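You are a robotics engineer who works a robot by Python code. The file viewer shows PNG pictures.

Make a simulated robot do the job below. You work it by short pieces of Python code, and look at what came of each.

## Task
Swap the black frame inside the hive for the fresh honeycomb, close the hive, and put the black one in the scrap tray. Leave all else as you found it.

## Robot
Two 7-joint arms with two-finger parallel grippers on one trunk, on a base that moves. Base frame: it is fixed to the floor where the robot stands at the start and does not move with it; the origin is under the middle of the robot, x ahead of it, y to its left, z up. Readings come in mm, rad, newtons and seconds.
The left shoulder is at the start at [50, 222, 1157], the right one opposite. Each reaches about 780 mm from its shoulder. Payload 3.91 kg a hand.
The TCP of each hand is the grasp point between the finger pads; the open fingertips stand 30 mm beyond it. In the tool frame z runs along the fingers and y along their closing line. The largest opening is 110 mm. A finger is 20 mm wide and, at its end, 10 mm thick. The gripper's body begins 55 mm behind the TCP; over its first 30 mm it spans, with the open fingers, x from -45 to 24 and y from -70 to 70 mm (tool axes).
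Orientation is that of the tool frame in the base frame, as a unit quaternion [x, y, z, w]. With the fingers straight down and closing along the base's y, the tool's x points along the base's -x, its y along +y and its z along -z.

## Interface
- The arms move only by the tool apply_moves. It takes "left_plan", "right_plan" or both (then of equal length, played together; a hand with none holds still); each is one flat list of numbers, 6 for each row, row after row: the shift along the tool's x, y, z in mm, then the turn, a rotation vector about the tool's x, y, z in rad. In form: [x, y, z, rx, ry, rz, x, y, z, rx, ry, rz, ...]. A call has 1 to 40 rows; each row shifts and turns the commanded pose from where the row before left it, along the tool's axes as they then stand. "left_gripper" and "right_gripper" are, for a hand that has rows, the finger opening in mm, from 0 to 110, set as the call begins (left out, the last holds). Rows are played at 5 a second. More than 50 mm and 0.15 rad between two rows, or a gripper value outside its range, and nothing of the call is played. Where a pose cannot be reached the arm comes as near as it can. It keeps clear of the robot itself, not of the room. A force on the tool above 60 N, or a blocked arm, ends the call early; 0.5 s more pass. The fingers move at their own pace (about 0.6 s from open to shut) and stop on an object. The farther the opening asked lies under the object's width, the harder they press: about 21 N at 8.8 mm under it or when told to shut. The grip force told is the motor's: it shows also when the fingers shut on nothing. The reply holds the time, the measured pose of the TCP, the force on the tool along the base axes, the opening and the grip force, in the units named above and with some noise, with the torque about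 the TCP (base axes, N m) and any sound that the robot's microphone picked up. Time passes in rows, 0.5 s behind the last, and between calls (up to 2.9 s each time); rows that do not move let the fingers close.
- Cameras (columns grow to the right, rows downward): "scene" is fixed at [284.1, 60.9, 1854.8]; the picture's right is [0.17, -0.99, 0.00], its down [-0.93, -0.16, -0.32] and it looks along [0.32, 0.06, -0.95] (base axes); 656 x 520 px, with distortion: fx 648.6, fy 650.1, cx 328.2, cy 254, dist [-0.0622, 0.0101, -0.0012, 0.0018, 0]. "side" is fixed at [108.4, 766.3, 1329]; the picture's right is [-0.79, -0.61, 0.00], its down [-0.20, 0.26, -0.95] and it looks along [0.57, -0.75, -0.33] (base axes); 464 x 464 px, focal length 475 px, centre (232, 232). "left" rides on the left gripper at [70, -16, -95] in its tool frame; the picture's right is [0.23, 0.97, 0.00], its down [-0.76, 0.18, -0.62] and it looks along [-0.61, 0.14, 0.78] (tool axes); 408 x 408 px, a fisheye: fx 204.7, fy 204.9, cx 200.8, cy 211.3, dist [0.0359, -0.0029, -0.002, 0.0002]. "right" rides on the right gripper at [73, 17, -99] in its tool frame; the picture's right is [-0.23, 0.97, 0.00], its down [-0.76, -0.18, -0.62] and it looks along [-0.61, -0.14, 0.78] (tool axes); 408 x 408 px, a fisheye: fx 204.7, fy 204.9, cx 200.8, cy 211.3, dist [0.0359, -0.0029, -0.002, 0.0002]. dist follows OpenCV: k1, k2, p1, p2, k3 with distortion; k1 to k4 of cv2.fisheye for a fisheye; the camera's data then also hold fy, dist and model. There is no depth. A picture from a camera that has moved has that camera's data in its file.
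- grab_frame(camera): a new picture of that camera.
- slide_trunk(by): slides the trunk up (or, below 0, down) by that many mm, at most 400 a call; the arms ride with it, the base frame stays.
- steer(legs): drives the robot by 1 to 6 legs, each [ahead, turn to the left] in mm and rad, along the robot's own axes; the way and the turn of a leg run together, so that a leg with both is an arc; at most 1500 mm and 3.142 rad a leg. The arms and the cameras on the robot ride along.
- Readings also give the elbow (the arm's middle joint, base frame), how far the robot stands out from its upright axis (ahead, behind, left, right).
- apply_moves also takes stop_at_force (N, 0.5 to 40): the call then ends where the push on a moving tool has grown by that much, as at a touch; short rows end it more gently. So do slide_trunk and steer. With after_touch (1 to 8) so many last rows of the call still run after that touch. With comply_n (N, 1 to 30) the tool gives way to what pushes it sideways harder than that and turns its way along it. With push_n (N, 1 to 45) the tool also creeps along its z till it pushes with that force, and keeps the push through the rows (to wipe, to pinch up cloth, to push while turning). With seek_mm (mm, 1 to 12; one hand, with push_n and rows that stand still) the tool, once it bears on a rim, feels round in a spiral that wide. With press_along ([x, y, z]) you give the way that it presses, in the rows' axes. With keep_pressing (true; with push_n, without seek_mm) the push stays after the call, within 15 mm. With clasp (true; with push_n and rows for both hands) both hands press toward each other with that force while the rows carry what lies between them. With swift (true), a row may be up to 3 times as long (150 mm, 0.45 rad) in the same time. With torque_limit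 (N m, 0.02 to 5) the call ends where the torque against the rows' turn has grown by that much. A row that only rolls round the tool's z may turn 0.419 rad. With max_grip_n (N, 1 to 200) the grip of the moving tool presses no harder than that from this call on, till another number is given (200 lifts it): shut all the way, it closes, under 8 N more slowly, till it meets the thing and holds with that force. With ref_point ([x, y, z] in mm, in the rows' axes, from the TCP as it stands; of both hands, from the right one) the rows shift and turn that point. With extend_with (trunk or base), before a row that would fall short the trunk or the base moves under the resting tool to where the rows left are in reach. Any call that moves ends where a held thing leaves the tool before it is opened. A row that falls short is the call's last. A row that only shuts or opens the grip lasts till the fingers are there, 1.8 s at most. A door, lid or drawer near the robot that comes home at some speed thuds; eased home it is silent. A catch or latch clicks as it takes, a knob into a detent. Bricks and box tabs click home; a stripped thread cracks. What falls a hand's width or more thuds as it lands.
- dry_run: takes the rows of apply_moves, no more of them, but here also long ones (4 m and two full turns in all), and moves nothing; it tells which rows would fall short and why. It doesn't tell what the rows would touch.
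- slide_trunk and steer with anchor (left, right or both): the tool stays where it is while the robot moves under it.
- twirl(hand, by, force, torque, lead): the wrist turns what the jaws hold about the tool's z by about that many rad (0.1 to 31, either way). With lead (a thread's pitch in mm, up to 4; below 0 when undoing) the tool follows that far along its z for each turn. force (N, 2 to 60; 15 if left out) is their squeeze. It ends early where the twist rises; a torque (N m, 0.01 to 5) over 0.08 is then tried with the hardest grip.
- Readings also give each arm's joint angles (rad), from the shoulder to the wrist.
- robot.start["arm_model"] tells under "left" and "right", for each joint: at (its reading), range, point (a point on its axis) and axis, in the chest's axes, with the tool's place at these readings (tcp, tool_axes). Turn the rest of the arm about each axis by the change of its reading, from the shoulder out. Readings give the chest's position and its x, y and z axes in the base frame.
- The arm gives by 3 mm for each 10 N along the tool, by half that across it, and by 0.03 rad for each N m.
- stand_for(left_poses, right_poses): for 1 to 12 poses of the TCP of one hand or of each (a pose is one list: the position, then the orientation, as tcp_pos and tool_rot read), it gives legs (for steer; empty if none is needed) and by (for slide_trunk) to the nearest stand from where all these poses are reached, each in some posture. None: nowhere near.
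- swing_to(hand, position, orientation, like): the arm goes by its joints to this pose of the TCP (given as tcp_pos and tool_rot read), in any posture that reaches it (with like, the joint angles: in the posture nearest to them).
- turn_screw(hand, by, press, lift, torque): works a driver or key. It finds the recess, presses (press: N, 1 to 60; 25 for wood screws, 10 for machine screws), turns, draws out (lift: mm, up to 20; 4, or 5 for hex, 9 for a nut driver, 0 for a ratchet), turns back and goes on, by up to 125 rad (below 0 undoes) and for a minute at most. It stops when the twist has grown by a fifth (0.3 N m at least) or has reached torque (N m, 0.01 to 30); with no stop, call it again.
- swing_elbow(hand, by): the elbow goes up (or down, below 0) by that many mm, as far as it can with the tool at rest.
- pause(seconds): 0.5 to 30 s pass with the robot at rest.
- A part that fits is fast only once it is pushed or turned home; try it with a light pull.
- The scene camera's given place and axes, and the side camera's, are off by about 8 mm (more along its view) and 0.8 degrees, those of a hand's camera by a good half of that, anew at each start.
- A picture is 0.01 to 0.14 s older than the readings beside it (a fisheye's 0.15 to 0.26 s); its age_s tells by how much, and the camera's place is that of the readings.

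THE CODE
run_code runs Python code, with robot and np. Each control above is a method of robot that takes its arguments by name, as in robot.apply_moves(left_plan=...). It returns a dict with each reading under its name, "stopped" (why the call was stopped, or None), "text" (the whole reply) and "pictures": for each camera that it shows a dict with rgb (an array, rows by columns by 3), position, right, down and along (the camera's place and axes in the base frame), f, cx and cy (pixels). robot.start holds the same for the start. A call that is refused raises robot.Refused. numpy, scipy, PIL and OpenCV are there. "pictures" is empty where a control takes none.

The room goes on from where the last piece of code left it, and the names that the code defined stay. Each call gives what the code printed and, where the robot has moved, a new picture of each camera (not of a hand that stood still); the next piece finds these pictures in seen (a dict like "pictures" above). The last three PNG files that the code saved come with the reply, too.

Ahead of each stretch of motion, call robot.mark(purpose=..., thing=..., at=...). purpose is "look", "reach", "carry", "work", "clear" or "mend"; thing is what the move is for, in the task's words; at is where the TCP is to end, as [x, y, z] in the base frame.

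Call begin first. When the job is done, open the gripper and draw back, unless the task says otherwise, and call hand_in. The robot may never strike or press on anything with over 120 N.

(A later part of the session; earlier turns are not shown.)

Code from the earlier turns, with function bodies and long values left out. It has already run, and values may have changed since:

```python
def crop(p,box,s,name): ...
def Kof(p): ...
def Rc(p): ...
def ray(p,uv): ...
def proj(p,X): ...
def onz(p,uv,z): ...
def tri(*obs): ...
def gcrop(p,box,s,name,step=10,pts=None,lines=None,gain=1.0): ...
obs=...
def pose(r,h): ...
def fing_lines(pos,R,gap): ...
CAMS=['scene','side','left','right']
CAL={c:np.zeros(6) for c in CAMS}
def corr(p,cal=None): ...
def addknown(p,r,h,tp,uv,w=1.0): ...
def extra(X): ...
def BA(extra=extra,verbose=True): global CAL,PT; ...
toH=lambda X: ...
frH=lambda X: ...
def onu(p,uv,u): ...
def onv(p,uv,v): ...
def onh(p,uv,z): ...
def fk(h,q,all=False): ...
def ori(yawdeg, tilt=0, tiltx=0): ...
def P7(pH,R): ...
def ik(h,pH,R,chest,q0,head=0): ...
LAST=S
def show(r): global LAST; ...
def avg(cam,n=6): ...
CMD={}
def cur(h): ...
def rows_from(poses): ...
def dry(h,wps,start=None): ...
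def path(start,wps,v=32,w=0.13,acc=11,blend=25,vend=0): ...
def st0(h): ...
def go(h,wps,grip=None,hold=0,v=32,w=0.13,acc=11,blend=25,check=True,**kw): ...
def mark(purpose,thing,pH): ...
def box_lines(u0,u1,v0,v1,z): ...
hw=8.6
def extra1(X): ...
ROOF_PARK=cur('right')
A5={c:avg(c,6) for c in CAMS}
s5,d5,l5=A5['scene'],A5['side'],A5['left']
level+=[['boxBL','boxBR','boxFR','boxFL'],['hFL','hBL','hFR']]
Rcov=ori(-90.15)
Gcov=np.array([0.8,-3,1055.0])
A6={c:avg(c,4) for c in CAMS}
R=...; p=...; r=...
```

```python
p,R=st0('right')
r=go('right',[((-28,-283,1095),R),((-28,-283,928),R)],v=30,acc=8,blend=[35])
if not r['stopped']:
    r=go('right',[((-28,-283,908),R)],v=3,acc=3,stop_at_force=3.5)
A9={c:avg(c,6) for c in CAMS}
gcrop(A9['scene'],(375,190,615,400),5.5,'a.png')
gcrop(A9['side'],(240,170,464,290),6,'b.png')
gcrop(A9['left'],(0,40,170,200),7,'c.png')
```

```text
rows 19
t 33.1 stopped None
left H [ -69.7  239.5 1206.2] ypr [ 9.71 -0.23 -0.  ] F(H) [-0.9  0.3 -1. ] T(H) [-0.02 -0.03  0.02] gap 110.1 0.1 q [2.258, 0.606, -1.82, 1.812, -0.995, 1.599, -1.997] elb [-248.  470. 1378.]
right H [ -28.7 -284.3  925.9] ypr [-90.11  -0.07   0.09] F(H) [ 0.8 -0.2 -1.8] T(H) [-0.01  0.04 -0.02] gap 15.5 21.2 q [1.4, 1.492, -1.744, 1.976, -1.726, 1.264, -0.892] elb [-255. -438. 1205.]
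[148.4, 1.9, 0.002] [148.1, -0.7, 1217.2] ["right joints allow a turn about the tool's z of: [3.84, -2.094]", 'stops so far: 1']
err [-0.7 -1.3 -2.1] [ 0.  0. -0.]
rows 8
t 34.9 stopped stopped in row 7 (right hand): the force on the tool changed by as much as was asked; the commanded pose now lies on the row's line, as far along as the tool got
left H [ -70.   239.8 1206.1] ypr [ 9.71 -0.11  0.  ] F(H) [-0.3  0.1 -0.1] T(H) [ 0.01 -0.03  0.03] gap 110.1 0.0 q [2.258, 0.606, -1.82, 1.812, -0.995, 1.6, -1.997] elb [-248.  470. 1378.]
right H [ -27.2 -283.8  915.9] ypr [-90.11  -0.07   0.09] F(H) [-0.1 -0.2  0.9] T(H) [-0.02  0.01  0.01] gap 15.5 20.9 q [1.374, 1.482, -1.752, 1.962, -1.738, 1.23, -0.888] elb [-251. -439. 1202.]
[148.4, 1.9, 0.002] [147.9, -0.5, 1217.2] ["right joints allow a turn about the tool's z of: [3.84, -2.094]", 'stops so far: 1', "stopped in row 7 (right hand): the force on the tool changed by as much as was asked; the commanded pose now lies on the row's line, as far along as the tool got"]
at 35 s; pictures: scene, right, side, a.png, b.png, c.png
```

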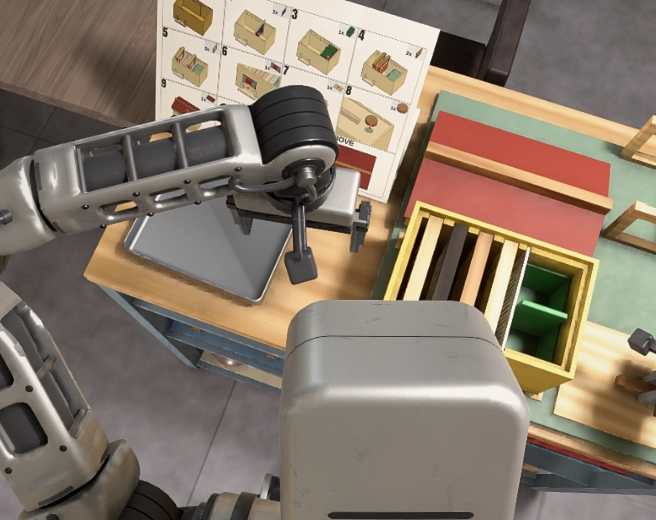

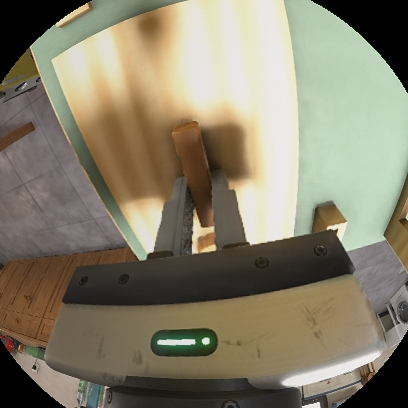

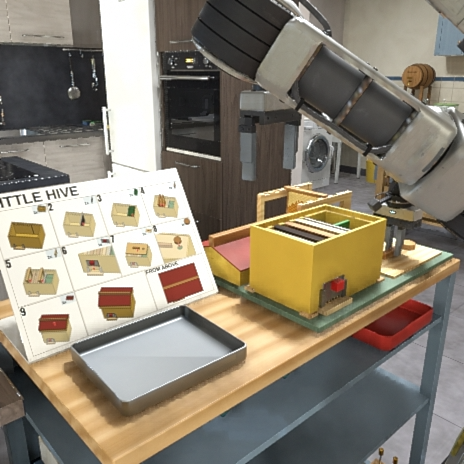

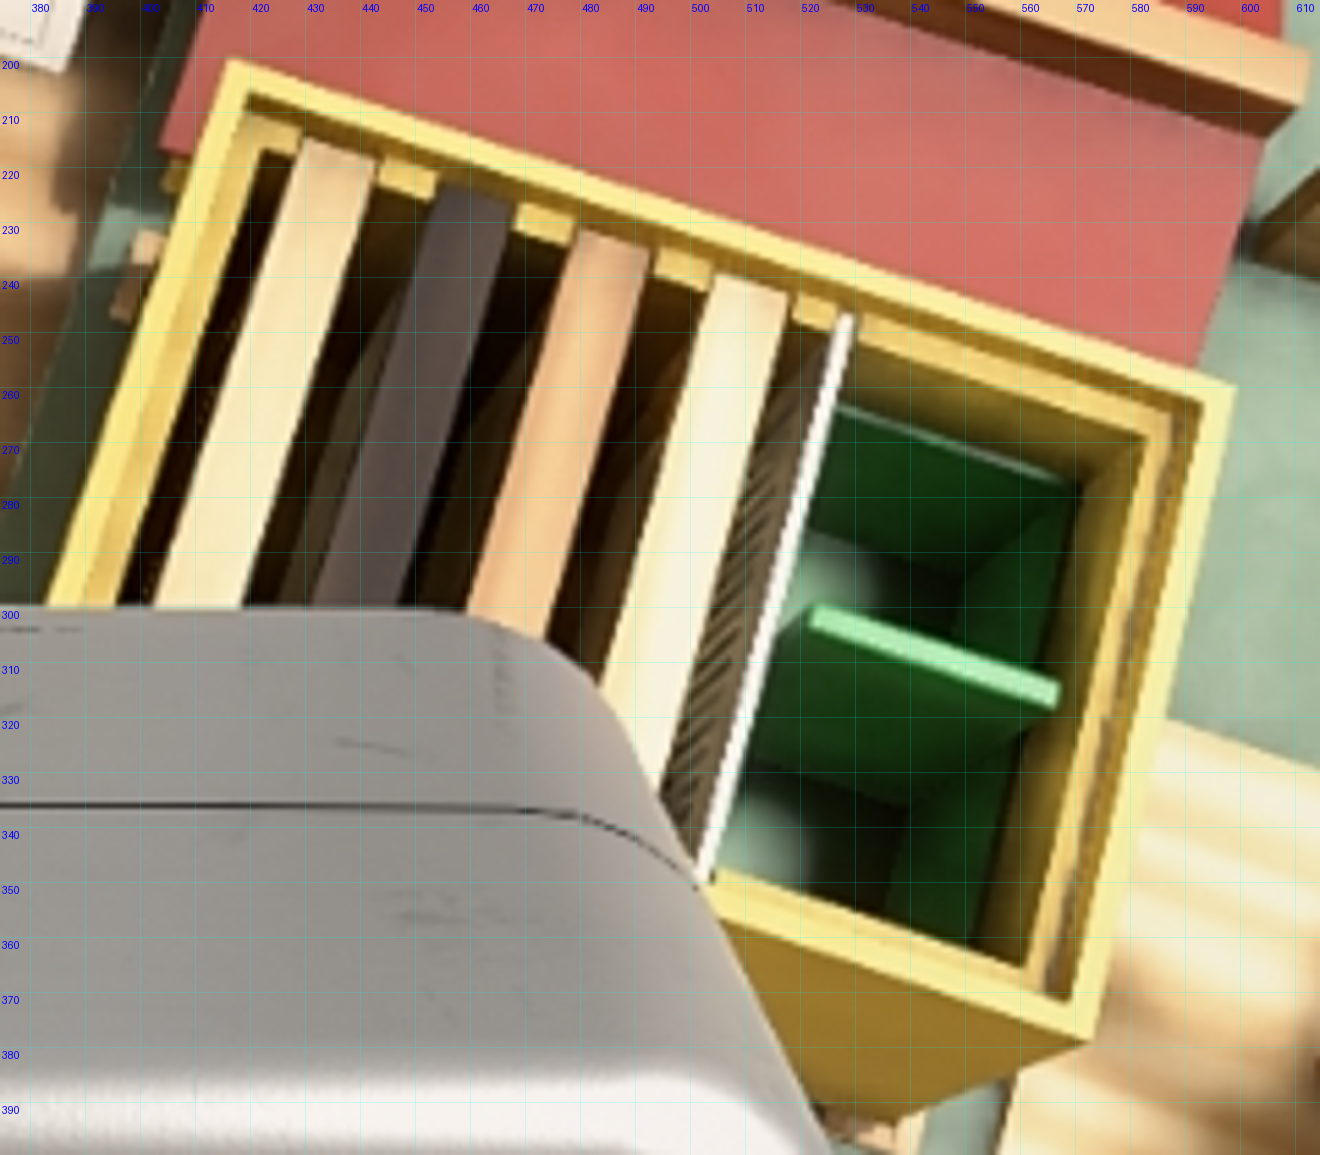

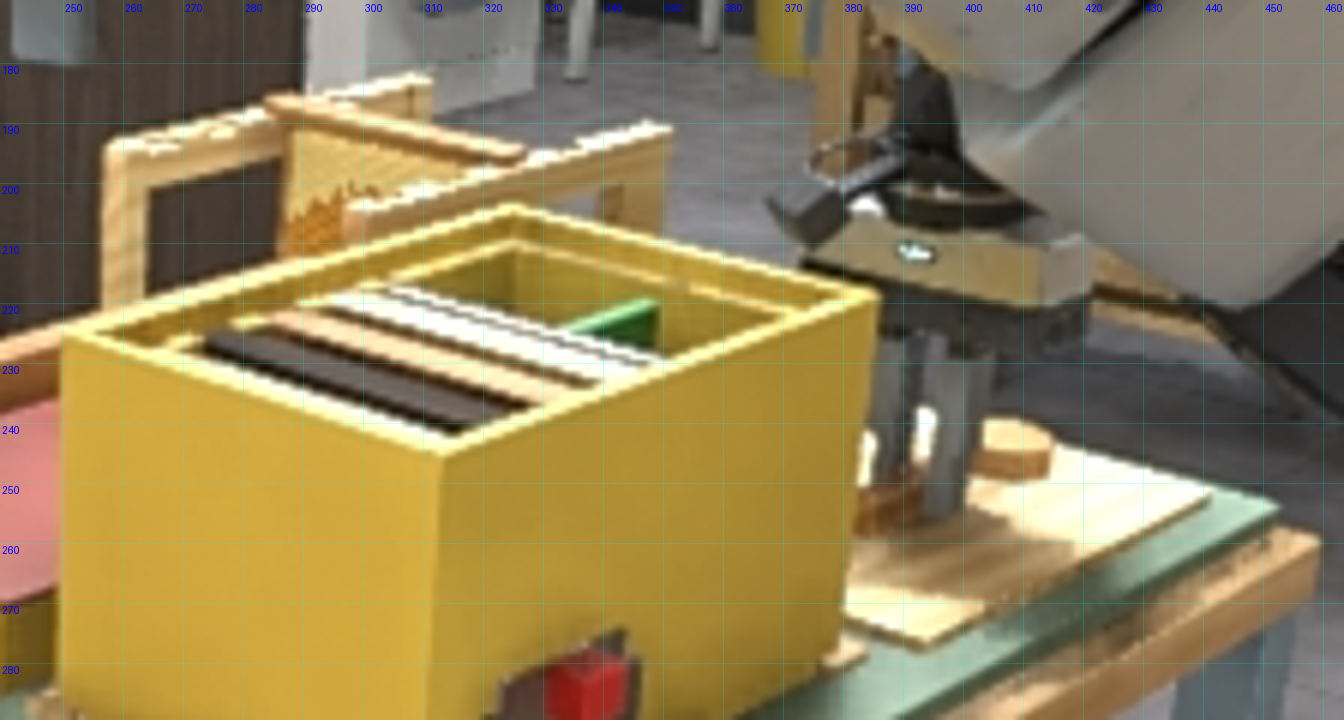

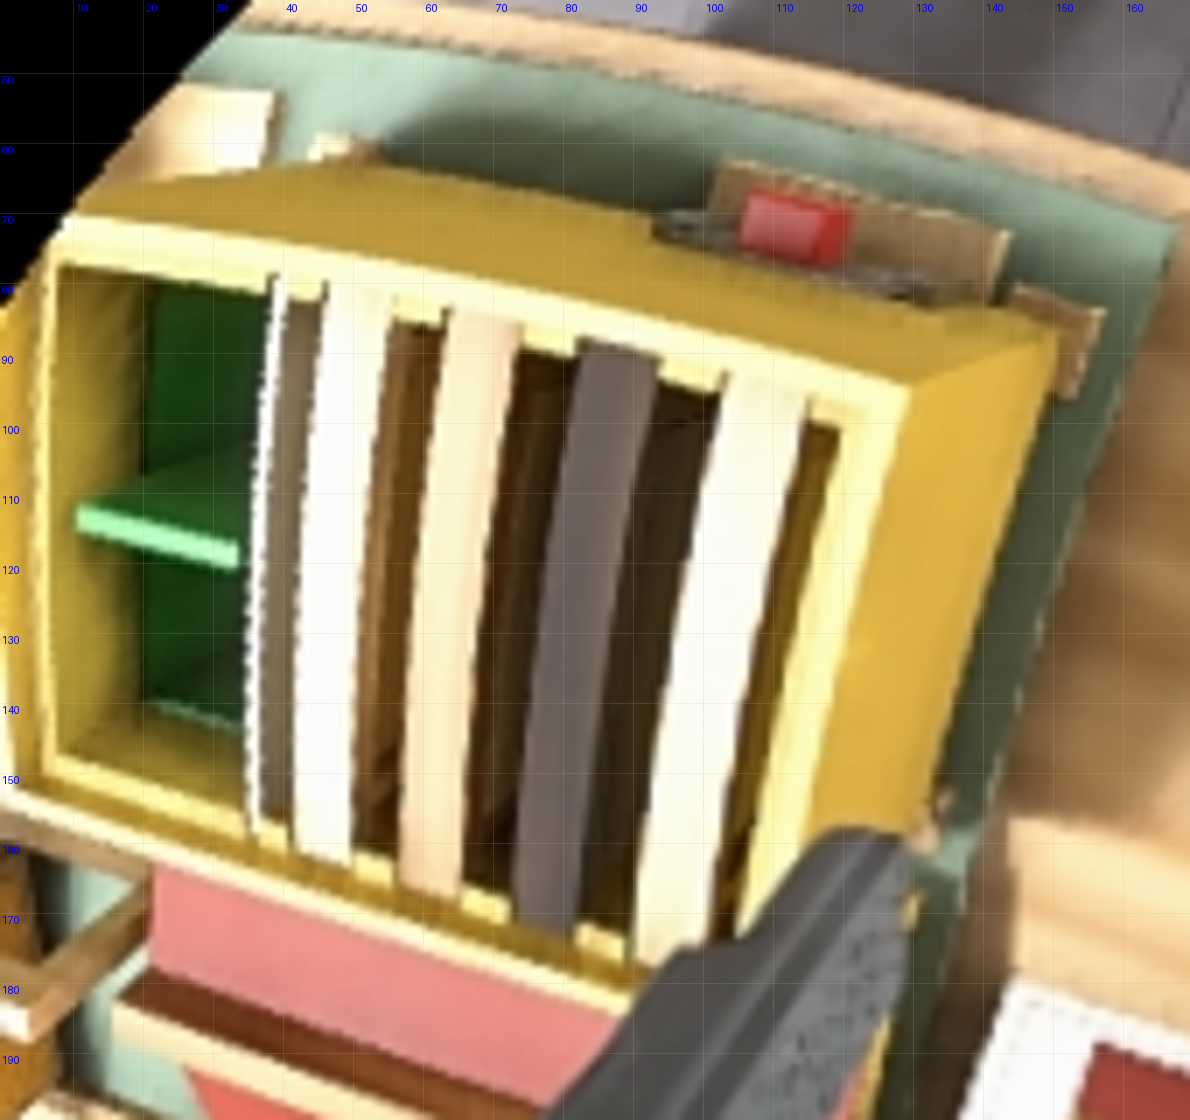

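```python
COV_PARK=cur('right')
s9,d9,l9=A9['scene'],A9['side'],A9['left']
gcrop(s9,(405,195,535,305),10,'a.png',step=5,gain=1.3)
gcrop(l9,(50,75,130,190),11,'b.png',step=5)
cs,cd,cl=corr(s9),corr(d9),corr(l9)
for nm,o in {'blackBL':[(cs,(454.3,222.8)),(cl,(81,173.2)),(cd,(273,225.8))],'blackBR':[(cs,(467.6,226.8)),(cl,(72.7,170.4)),(cd,(279,224))],'3BL':[(cs,(480,231)),(cl,(65,168.3))],'4BL':[(cs,(504.9,239)),(cl,(49.8,163))]}.items():
    X,e=tri(*o); print(nm,toH(X).round(1),e)
for z in (1010,1013):
    print(z,'scene',[onh(cs,uv,z).round(1) for uv in [(402.3,299),(418.5,299),(431,299),(446.6,299),(459.6,300),(473.8,304)]])
    print(z,'left',[onh(cl,uv,z).round(1) for uv in [(82.3,87.8),(93.5,90.5),(81,173.2),(72.7,170.4),(103.2,93),(73.8,86)]])
```

```text
blackBL [  75.    68.8 1012.5] [0.9, 0.6, 1.1]
blackBR [  74.9   50.1 1012.5] [1.0, 0.7, 1.6]
3BL [  76.7   32.8 1011.4] [0.5, 0.5]
4BL [  76.9   -3.1 1010.6] [0.2, 0.2]
1010 scene [array([ -51.7,  105.5, 1010. ]), array([ -44.5,   85.1, 1010. ]), array([ -39. ,   69.4, 1010. ]), array([ -32.1,   49.7, 1010. ]), array([ -27.7,   32.9, 1010. ]), array([ -26.7,   13.6, 1010. ])]
1010 left [array([ -73.3,   48.4, 1010. ]), array([ -73.3,   68.5, 1010. ]), array([  77.5,   67.1, 1010. ]), array([  77.3,   49.2, 1010. ]), array([ -73.3,   85.3, 1010. ]), array([ -73.1,   32.6, 1010. ])]
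1013 scene [array([ -52.6,  105.6, 1013. ]), array([ -45.5,   85.3, 1013. ]), array([ -40. ,   69.6, 1013. ]), array([ -33.1,   50. , 1013. ]), array([ -28.7,   33.3, 1013. ]), array([ -27.7,   14. , 1013. ])]
1013 left [array([ -74.,   50., 1013.]), array([ -74. ,   69.9, 1013. ]), array([  75.3,   68.6, 1013. ]), array([  75.1,   50.8, 1013. ]), array([ -74. ,   86.5, 1013. ]), array([ -73.8,   34.4, 1013. ])]
at 35 s; pictures: a.png, b.png
```

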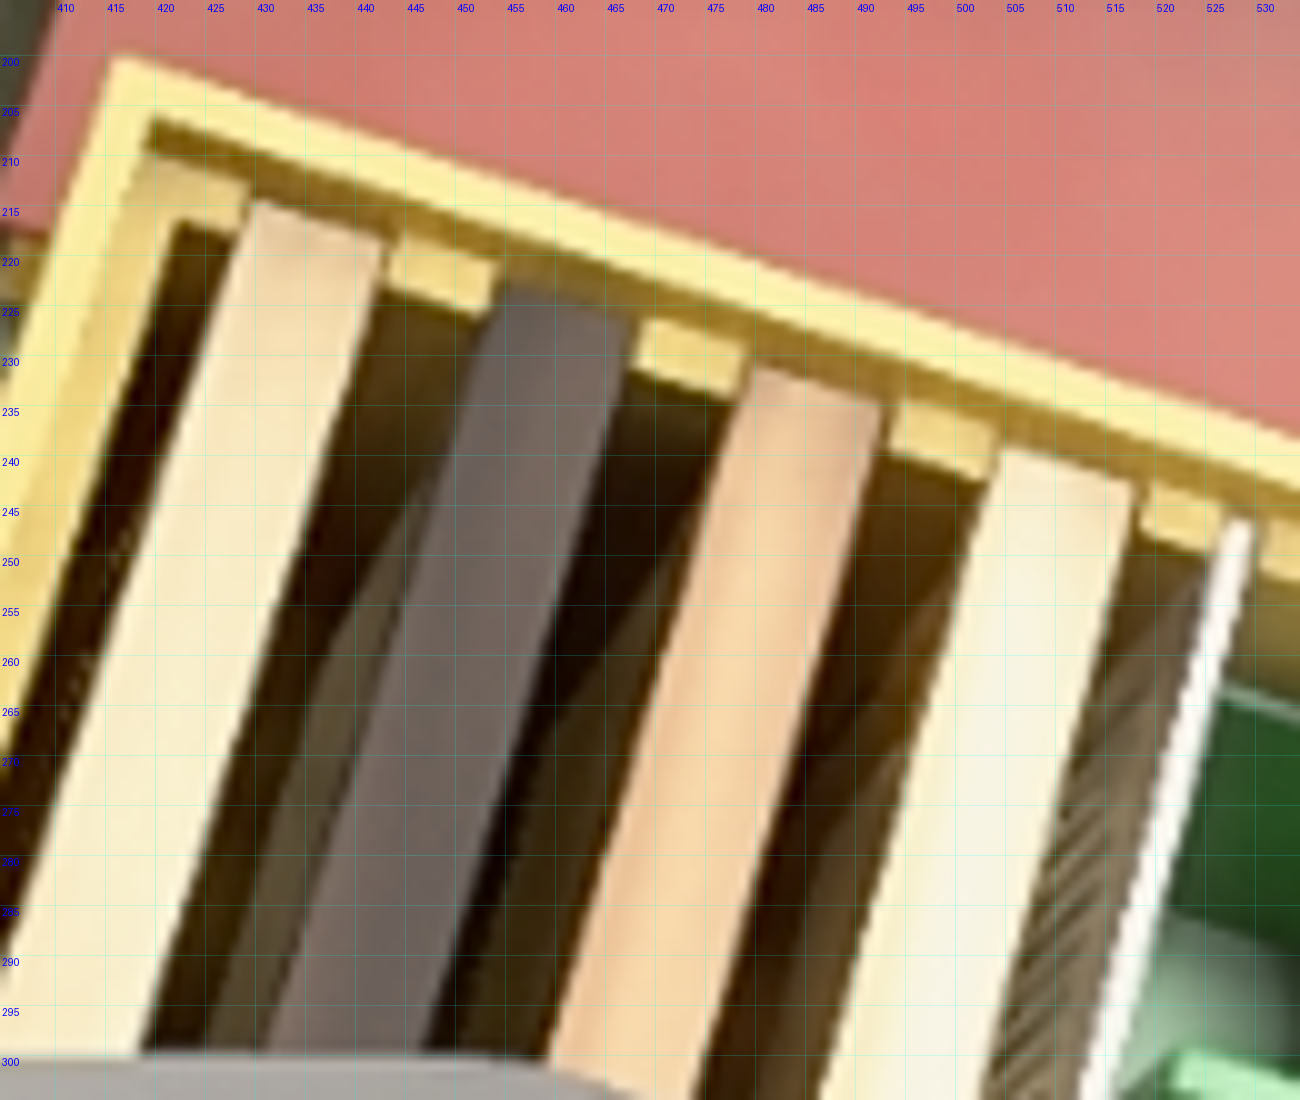

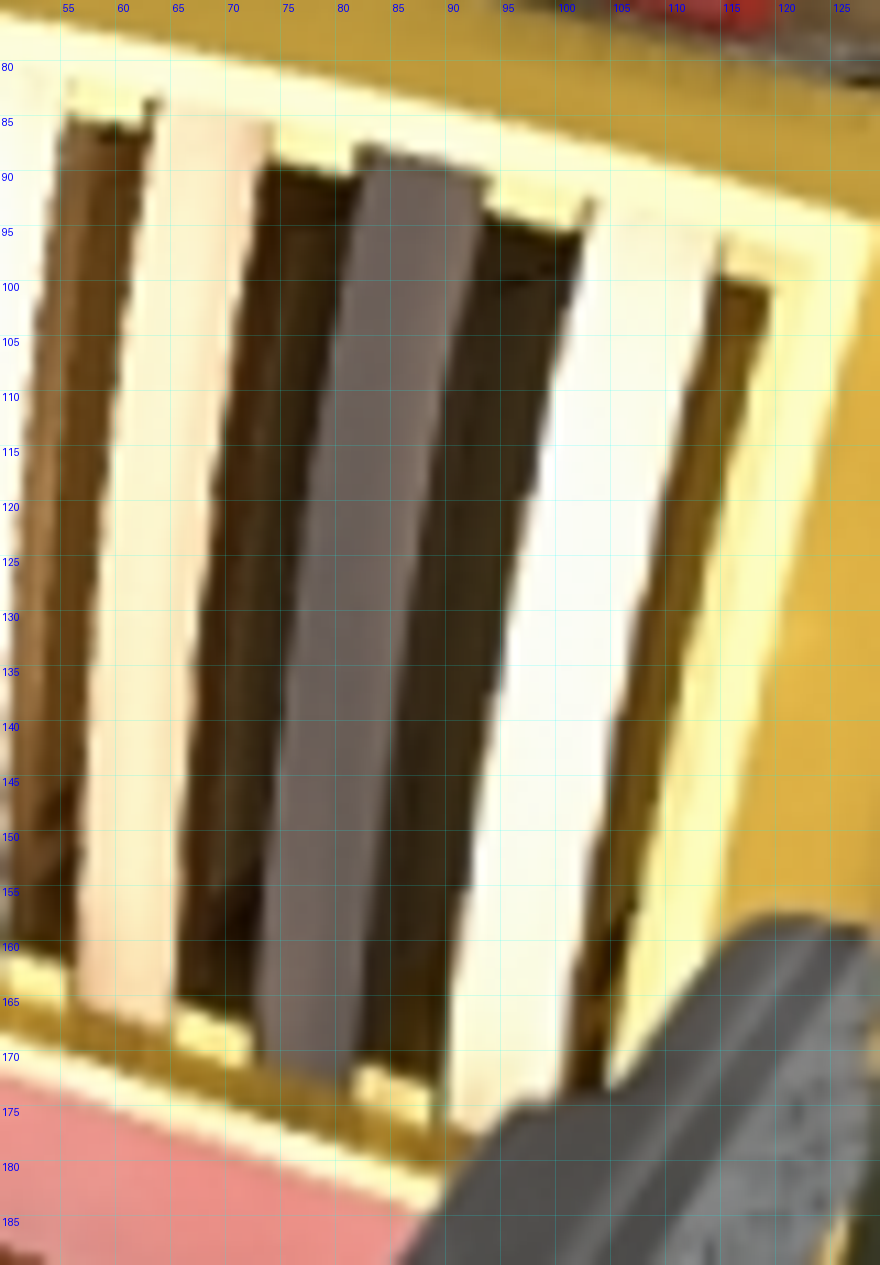

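```python
mark('clear','inner cover',COV_PARK[0])
A9r=avg('right',3)
r=go('right',[],grip=40,hold=1)
COV_PARK2=cur('right'); A10r=avg('right',3)
Rbl=ori(-0.15); Gbl=np.array([0.5,59.4,1027.0])
mark('reach','black frame',Gbl)
r=go('left',[(Gbl+[0,0,80],Rbl),(Gbl+[0,0,22],Rbl)],grip=26,v=28,acc=7,blend=[28])
R11=LAST; A11={c:avg(c,5) for c in CAMS}
def frames_lines(z=1012): return sum([box_lines(-75,76,v-9.5,v+9.5,z) for v in (95.4,59.4,23.4,-12.6)],[])
gcrop(corr(A11['left']),(60,20,340,270),4.5,'a.png',lines=frames_lines()+box_lines(-84.6,84.6,-130,130,1025)+fing_lines(*pose(R11,'left'),R11['left_finger_gap']))
gcrop(corr(A11['scene']),(380,190,520,310),8,'b.png',lines=fing_lines(*pose(R11,'left'),R11['left_finger_gap']))
gcrop(corr(A11['side']),(260,170,360,260),10,'c.png',lines=fing_lines(*pose(R11,'left'),R11['left_finger_gap']))
```

```text
rows 1
t 35.5 stopped None
left H [ -69.8  239.6 1206.3] ypr [ 9.71 -0.23 -0.  ] F(H) [-0.2  0.4  0.8] T(H) [-0.    0.02  0.01] gap 110.1 0.1 q [2.258, 0.606, -1.82, 1.812, -0.995, 1.599, -1.997] elb [-248.  470. 1378.]
right H [ -27.2 -283.7  915.9] ypr [-90.11  -0.07   0.09] F(H) [ 0.5  0.5 -0.9] T(H) [ 0.02 -0.01  0.03] gap 39.5 0.1 q [1.374, 1.482, -1.752, 1.963, -1.74, 1.23, -0.888] elb [-251. -439. 1202.]
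[148.4, 1.9, 0.002] [148.0, -0.6, 1217.2] ["right joints allow a turn about the tool's z of: [3.84, -2.094]", 'stops so far: 1']
err [-0.   0.1  0. ] [0. 0. 0.]
rows 14
t 38.6 stopped None
left H [  -0.7   59.2 1048.1] ypr [0.19 0.25 0.21] F(H) [-0.  -0.3 -0.3] T(H) [ 0.    0.   -0.02] gap 26.2 0.0 q [1.901, -0.026, -1.916, 1.391, -1.168, 1.306, -2.005] elb [-134.  305. 1311.]
right H [ -27.2 -283.7  916. ] ypr [-90.11  -0.07   0.09] F(H) [-0.8  0.7  0.1] T(H) [ 0.02  0.02 -0.01] gap 39.5 0.0 q [1.374, 1.482, -1.752, 1.963, -1.74, 1.23, -0.888] elb [-251. -439. 1202.]
[148.4, 1.9, 0.002] [148.0, -0.6, 1217.3] ["left joints allow a turn about the tool's z of: [1.047, -4.189]", 'stops so far: 1']
err [-1.2 -0.2 -0.9] [0.21 0.25 0.34]
at 39 s; pictures: scene, right, left, side, a.png, b.png, c.png
```

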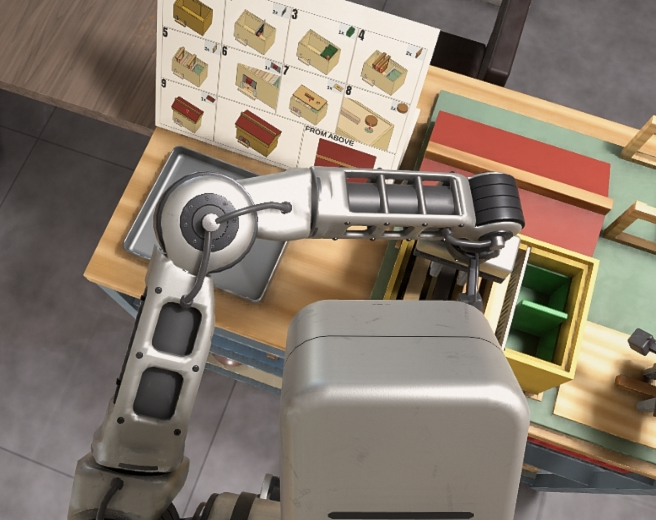

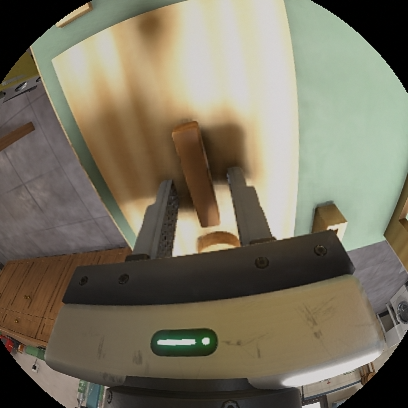

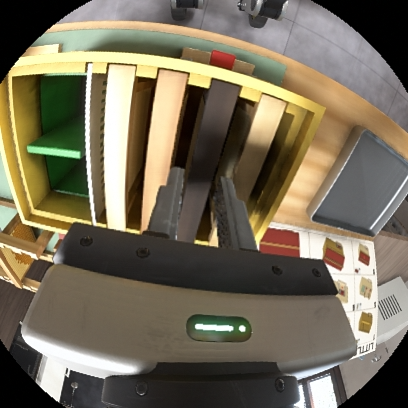

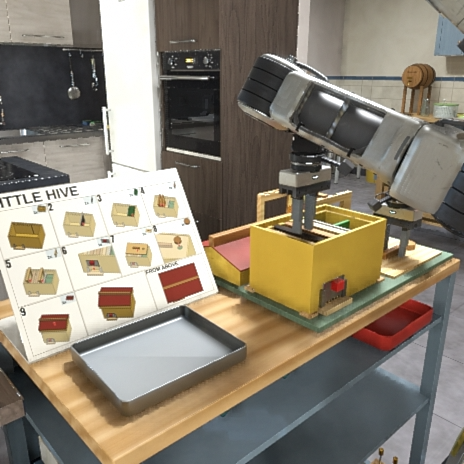

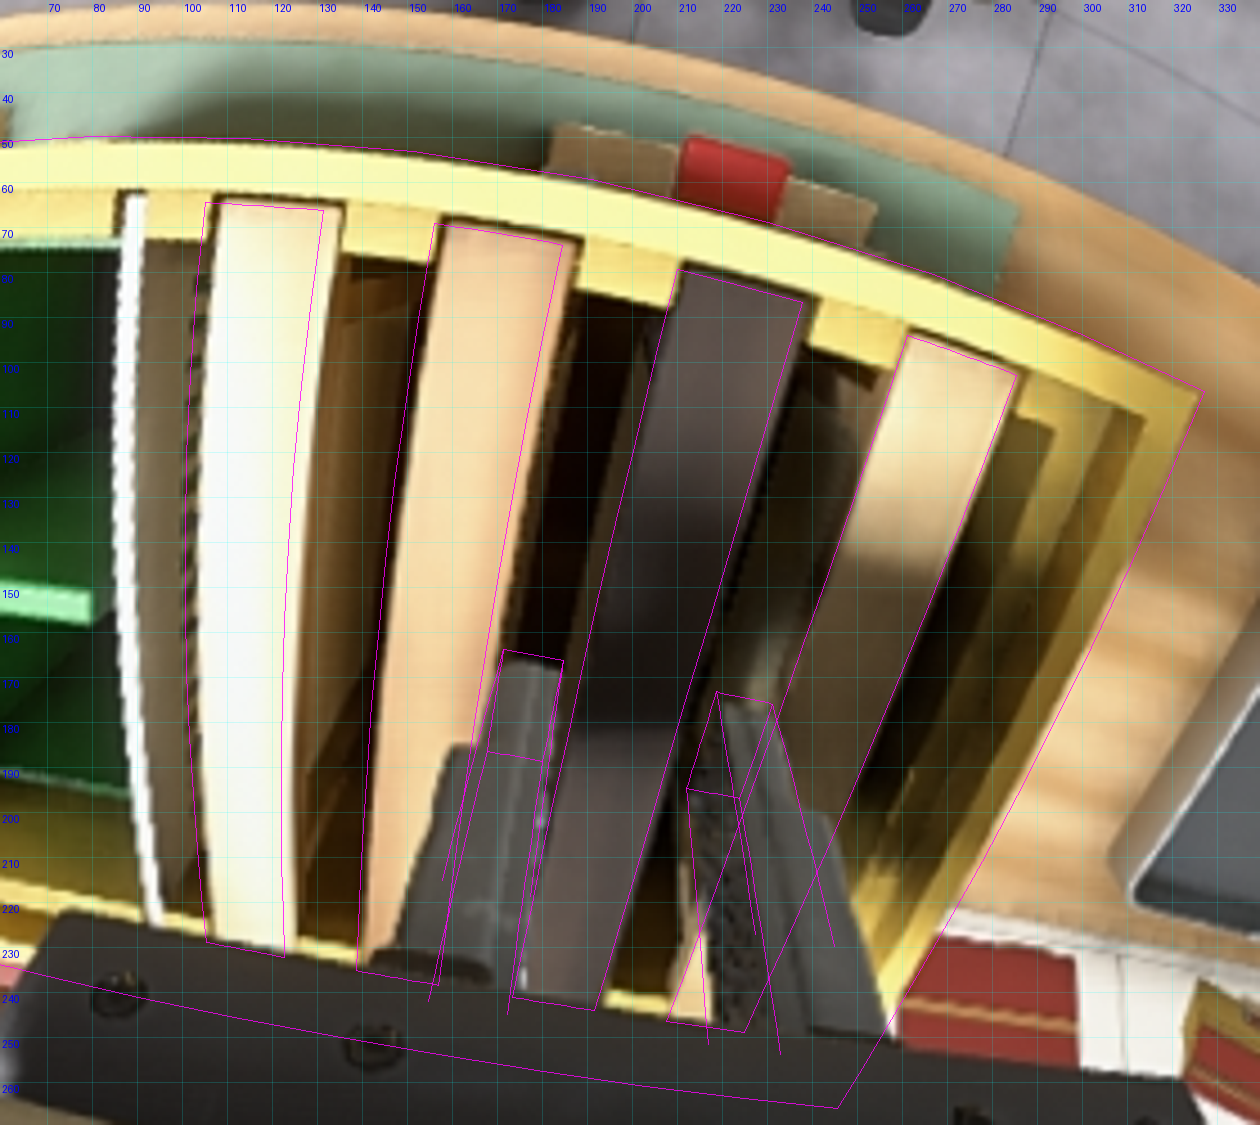

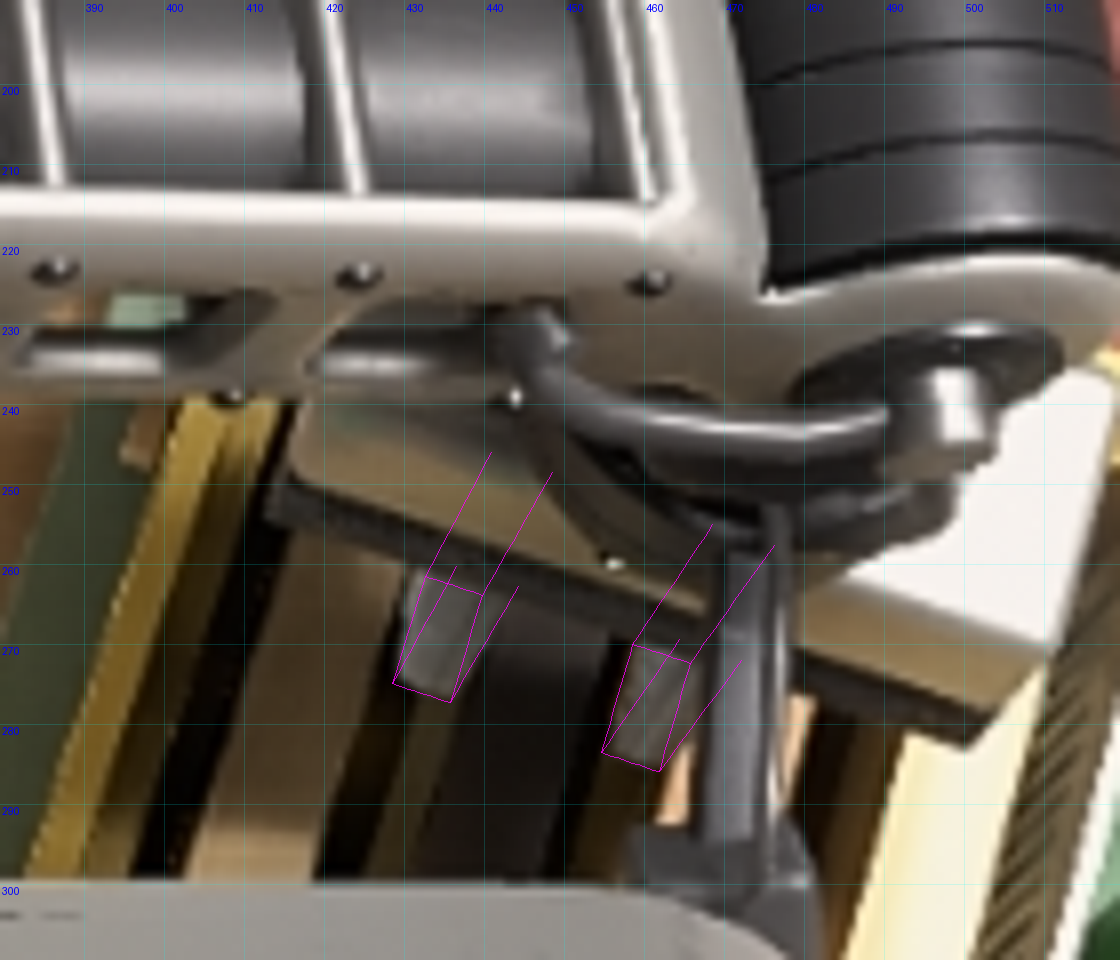

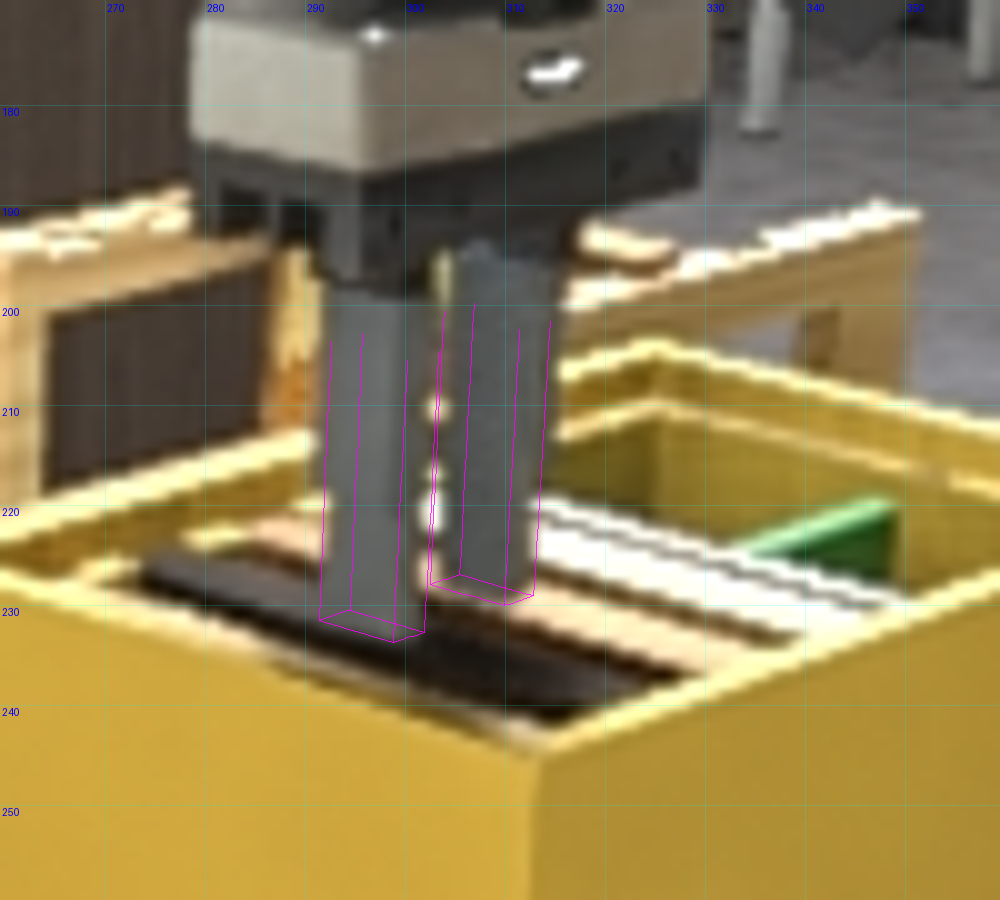

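```python
l11=A11['left']
gcrop(l11,(80,45,250,115),8,'a.png',step=5)
gcrop(l11,(0,45,130,300),4.5,'b.png',step=10)
gcrop(l11,(235,70,408,250),6,'c.png',step=10)
```

```text
at 39 s; pictures: a.png, b.png, c.png
```

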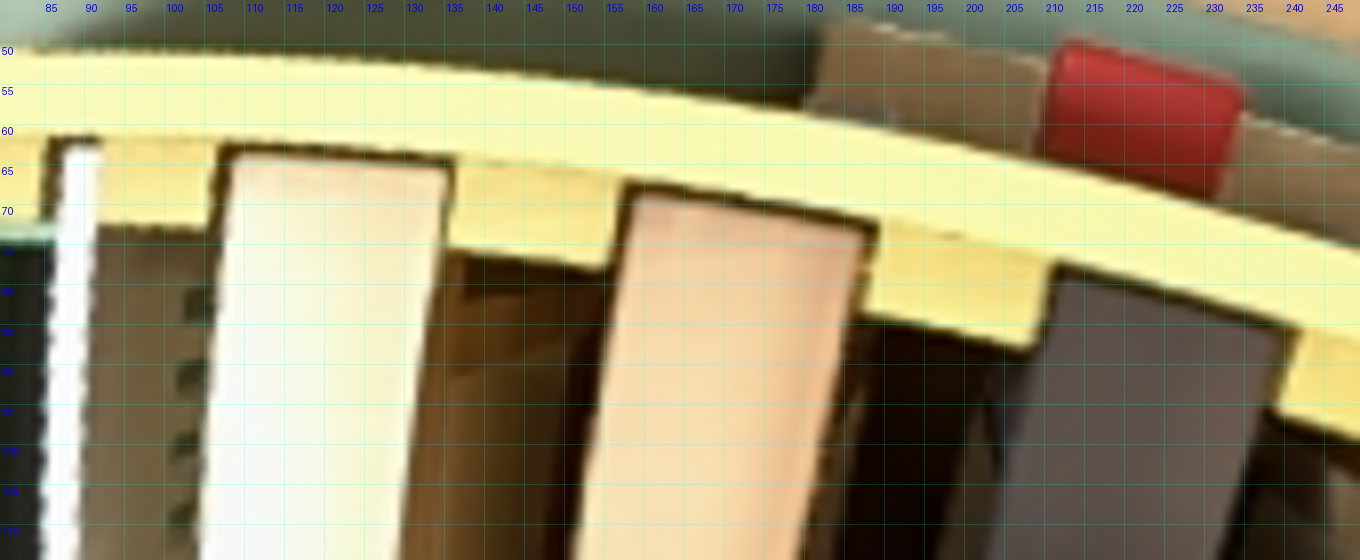

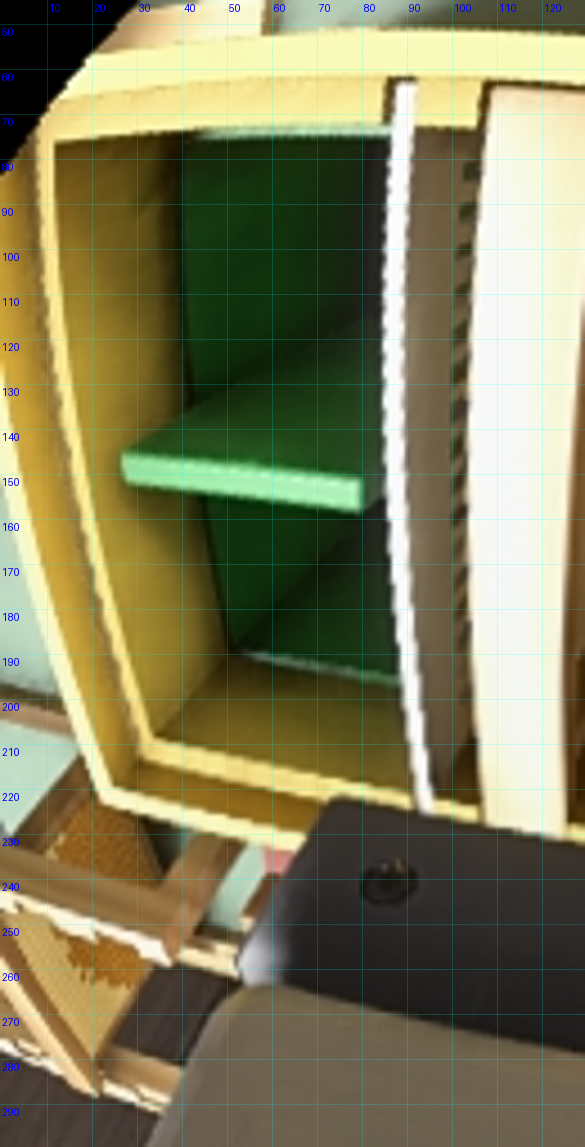

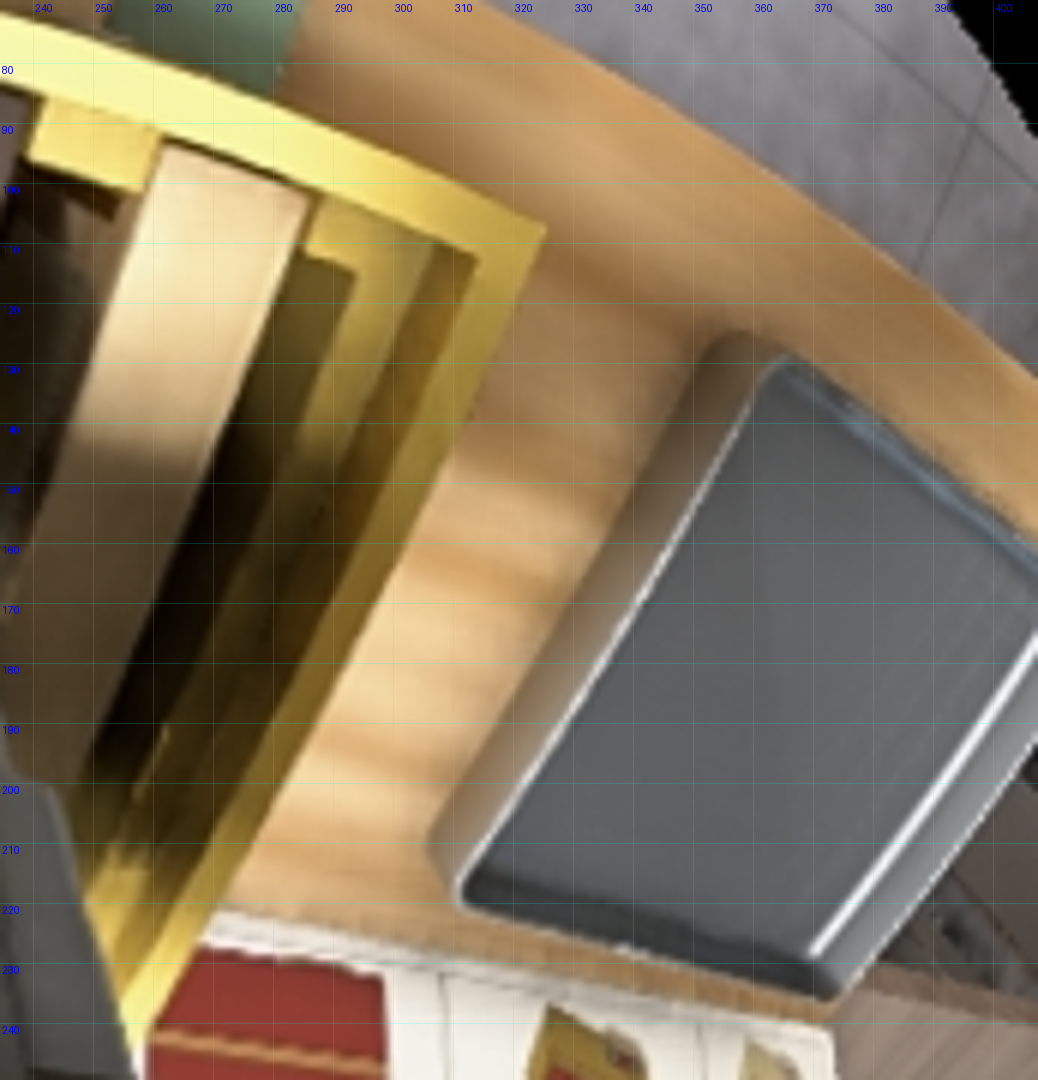

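```python
for k,uv in {'boxFL':(325.5,107.3),'boxBR':(22,223),'matFL':(286,65.5),'landFL':(254.3,66),'landFR':(183,46.6),'rackNL':(37.5,259.5),'sheetBL':(373.3,242)}.items(): obs[k].append((l11,uv))
obs['tF23R']=[(l11,(208.4,88)),(l9,(81.5,90.6))]     # notch of the black frame, front, right wall
obs['tF12L']=[(l11,(238.6,95.8)),(l9,(93.6,93.6))]    # left wall
obs['ledgeFL']=[(l11,(294,114.7)),(l9,(119.7,100.5))]
obs['ledgeBR']=[(l11,(33.6,208.5)),(l9,(7.6,147)),(s9,(583.3,269))]
obs['ledgeFR']=[(l11,(11.6,76)),(l9,(7.9,77)),(s9,(561,365.5))]
obs['tB23R']=[(s9,(467.6,231.1)),(l9,(72.3,171))][:1]
obs['tB12L']=[(s9,(452.8,226.3))]
obs['ledgeBL']=[(s9,(422,216.5))]
level.append(['tF23R','tF12L','ledgeFL','ledgeBR','ledgeFR','tB23R','tB12L','ledgeBL'])
for tp,uv in [((hw,-13.1,30),(184.3,167.6)),((hw,13.1,30),(218,175))]: addknown(l11,R11,'left',tp,uv,0.8)
for tp,uv in [((10,18,30),(432.3,275.8)),((10,-18,30),(458.4,284.3))]: addknown(A11['scene'],R11,'left',tp,uv,0.6)
r6=A6['right']
obs['hFL'].append((r6,(171.7,132.3))); obs['hBL'].append((r6,(194.6,126.6))); obs['hFR'].append((r6,(201.6,227)))
BA(extra1,False)
for c in CAMS: print(c,CAL[c][:3].round(1),np.degrees(CAL[c][3:]).round(2))
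for k in ['boxBL','boxBR','boxFR','boxFL','hFL','hBL']+level[-1]: print(k,toH(PT[k]).round(1),[(proj(corr(p),PT[k])[0]-uv).round(1).tolist() for p,uv in obs[k]])
cl=corr(l11)
for z in (1009,1011,1013): print(z,[onh(cl,uv,z).round(1) for uv in [(108.3,63.7),(135.5,65.3),(158.8,68.3),(187.7,73.2),(211.6,78.9),(239.6,86.2),(261.5,93.7),(285.6,102.8)]])
cs=corr(s9)
for z in (1009,1011,1013): print(z,[onh(cs,uv,z).round(1) for uv in [(517.8,243),(504.5,239),(492.7,235),(479.7,231),(467.7,226.8),(454.4,222.7),(442.9,218.6),(429.6,214.4)]])
```

```text
scene [ 7.3  6.3 13.8] [0.5  0.7  0.02]
side [-1.3 -3.5 -5.7] [ 0.36 -0.36 -0.25]
left [ -0.1   2.9 -15.3] [0.49 0.36 0.35]
right [ 0.5 -1.  -5. ] [-0.13 -0.09  0.01]
boxBL [  84.8  129.9 1024.3] [[-0.0, -0.2], [0.3, 0.2]]
boxBR [  84.1 -129.1 1024.3] [[-0.2, -0.0], [-0.7, 0.4], [-0.6, 0.0]]
boxFR [ -84.4 -129.2 1024.2] [[-0.0, -0.0], [0.1, -0.1]]
boxFL [ -84.7  130.  1024.3] [[-0.2, -0.1], [-0.2, 0.2], [0.1, -0.0]]
hFL [  -6.5   44.2 1037.8] [[0.4, -0.1], [0.5, -0.1], [0.2, -0.2], [0.0, -0.2]]
hBL [   7.5   44.1 1037.8] [[0.1, -0.2], [-0.1, -0.3], [0.3, -0.5], [0.0, 0.0]]
tF23R [ -69.7   49.7 1012.2] [[-0.2, 0.0], [0.4, -0.0]]
tF12L [ -69.8   70.9 1012.2] [[-0.1, 0.1], [0.2, -0.1]]
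ledgeFL [ -69.9  114.8 1012.3] [[-0.1, -0.0], [0.2, 0.0]]
ledgeBR [  69.7 -114.4 1012.1] [[-0.8, 0.3], [0.6, -0.4], [-0.3, -0.2]]
ledgeFR [ -69.6 -114.2 1012.1] [[-0.7, 0.1], [0.7, -0.0], [-0.4, 0.1]]
tB23R [  69.7   49.2 1012.2] [[-0.0, -0.0]]
tB12L [  69.6   70.4 1012.2] [[-0.0, -0.0]]
ledgeBL [  69.3  114.7 1012.2] [[-0.0, -0.0]]
1009 [array([ -76.3,  -22.2, 1009. ]), array([ -76.6,   -2.1, 1009. ]), array([ -76.5,   14.3, 1009. ]), array([ -76.6,   34. , 1009. ]), array([ -76.3,   50.5, 1009. ]), array([ -76.5,   70.3, 1009. ]), array([ -76.1,   86.9, 1009. ]), array([ -75.9,  106.6, 1009. ])]
1011 [array([ -76.3,  -21.3, 1011. ]), array([ -76.6,   -1.5, 1011. ]), array([ -76.6,   14.6, 1011. ]), array([ -76.6,   34.1, 1011. ]), array([ -76.3,   50.4, 1011. ]), array([ -76.5,   69.9, 1011. ]), array([ -76.1,   86.2, 1011. ]), array([ -75.9,  105.7, 1011. ])]
1013 [array([ -76.3,  -20.5, 1013. ]), array([ -76.7,   -1. , 1013. ]), array([ -76.6,   15. , 1013. ]), array([ -76.6,   34.2, 1013. ]), array([ -76.3,   50.3, 1013. ]), array([ -76.5,   69.5, 1013. ]), array([ -76.2,   85.6, 1013. ]), array([ -75.9,  104.8, 1013. ])]
1009 [array([  77.5,  -21.3, 1009. ]), array([  77. ,   -2.5, 1009. ]), array([  77.2,   14.5, 1009. ]), array([  76.9,   33.1, 1009. ]), array([  77.3,   50.4, 1009. ]), array([  77. ,   69.5, 1009. ]), array([  77.5,   86.3, 1009. ]), array([  77.4,  105.6, 1009. ])]
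1011 [array([  76.5,  -21. , 1011. ]), array([  76.1,   -2.1, 1011. ]), array([  76.3,   14.8, 1011. ]), array([  76. ,   33.3, 1011. ]), array([  76.4,   50.6, 1011. ]), array([  76.1,   69.7, 1011. ]), array([  76.6,   86.4, 1011. ]), array([  76.4,  105.6, 1011. ])]
1013 [array([  75.6,  -20.6, 1013. ]), array([  75.1,   -1.8, 1013. ]), array([  75.4,   15.1, 1013. ]), array([  75. ,   33.5, 1013. ]), array([  75.5,   50.8, 1013. ]), array([  75.2,   69.8, 1013. ]), array([  75.7,   86.5, 1013. ]), array([  75.5,  105.7, 1013. ])]
at 39 s; pictures: none, as the robot has not moved
```

```python
CMD.pop('left',None)
Gbl=np.array([0,60.1,1026.0]); Rbl=ori(0)
mark('reach','black frame',Gbl)
r=go('left',[(Gbl+[0,0,16],Rbl),(Gbl,Rbl)],v=5,acc=4,blend=2,stop_at_force=5)
if not r['stopped']:
    r=go('left',[],grip=0,hold=2)
BL_HOME=cur('left')
```

```text
rows 6
t 40.2 stopped None
left H [   0.8   60.9 1026.4] ypr [ 0.07 -0.14 -0.33] F(H) [-0.  -0.5 -0.5] T(H) [0.02 0.   0.01] gap 26.2 0.1 q [1.862, -0.023, -1.943, 1.403, -1.203, 1.26, -1.997] elb [-131.  306. 1296.]
right H [ -27.2 -283.8  915.9] ypr [-90.11  -0.07   0.09] F(H) [0.1 0.8 0.5] T(H) [ 0.01 -0.02  0.04] gap 39.5 0.0 q [1.374, 1.482, -1.752, 1.963, -1.74, 1.23, -0.888] elb [-251. -439. 1202.]
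[148.4, 1.9, 0.002] [148.0, -0.6, 1217.3] ["left joints allow a turn about the tool's z of: [1.047, -4.189]", 'stops so far: 1']
err [0.8 0.8 0.4] [-0.33 -0.14  0.07]
rows 2
t 40.9 stopped None
left H [   0.7   60.9 1026.3] ypr [-0.39 -0.02 -0.23] F(H) [-0.1 -0.3  0.7] T(H) [-0.    0.01  0.  ] gap 19.8 20.6 q [1.861, -0.023, -1.941, 1.403, -1.204, 1.26, -2.0] elb [-131.  306. 1296.]
right H [ -27.2 -283.8  915.9] ypr [-90.11  -0.07   0.09] F(H) [ 0.  -0.1 -0.6] T(H) [-0.02  0.01  0.02] gap 39.5 0.0 q [1.374, 1.482, -1.752, 1.963, -1.74, 1.23, -0.888] elb [-251. -439. 1202.]
[148.4, 1.9, 0.002] [148.0, -0.6, 1217.3] ["left joints allow a turn about the tool's z of: [1.047, -4.189]", 'stops so far: 1']
err [0.7 0.8 0.3] [-0.23 -0.02 -0.39]
at 41 s; pictures: scene, left, side
```

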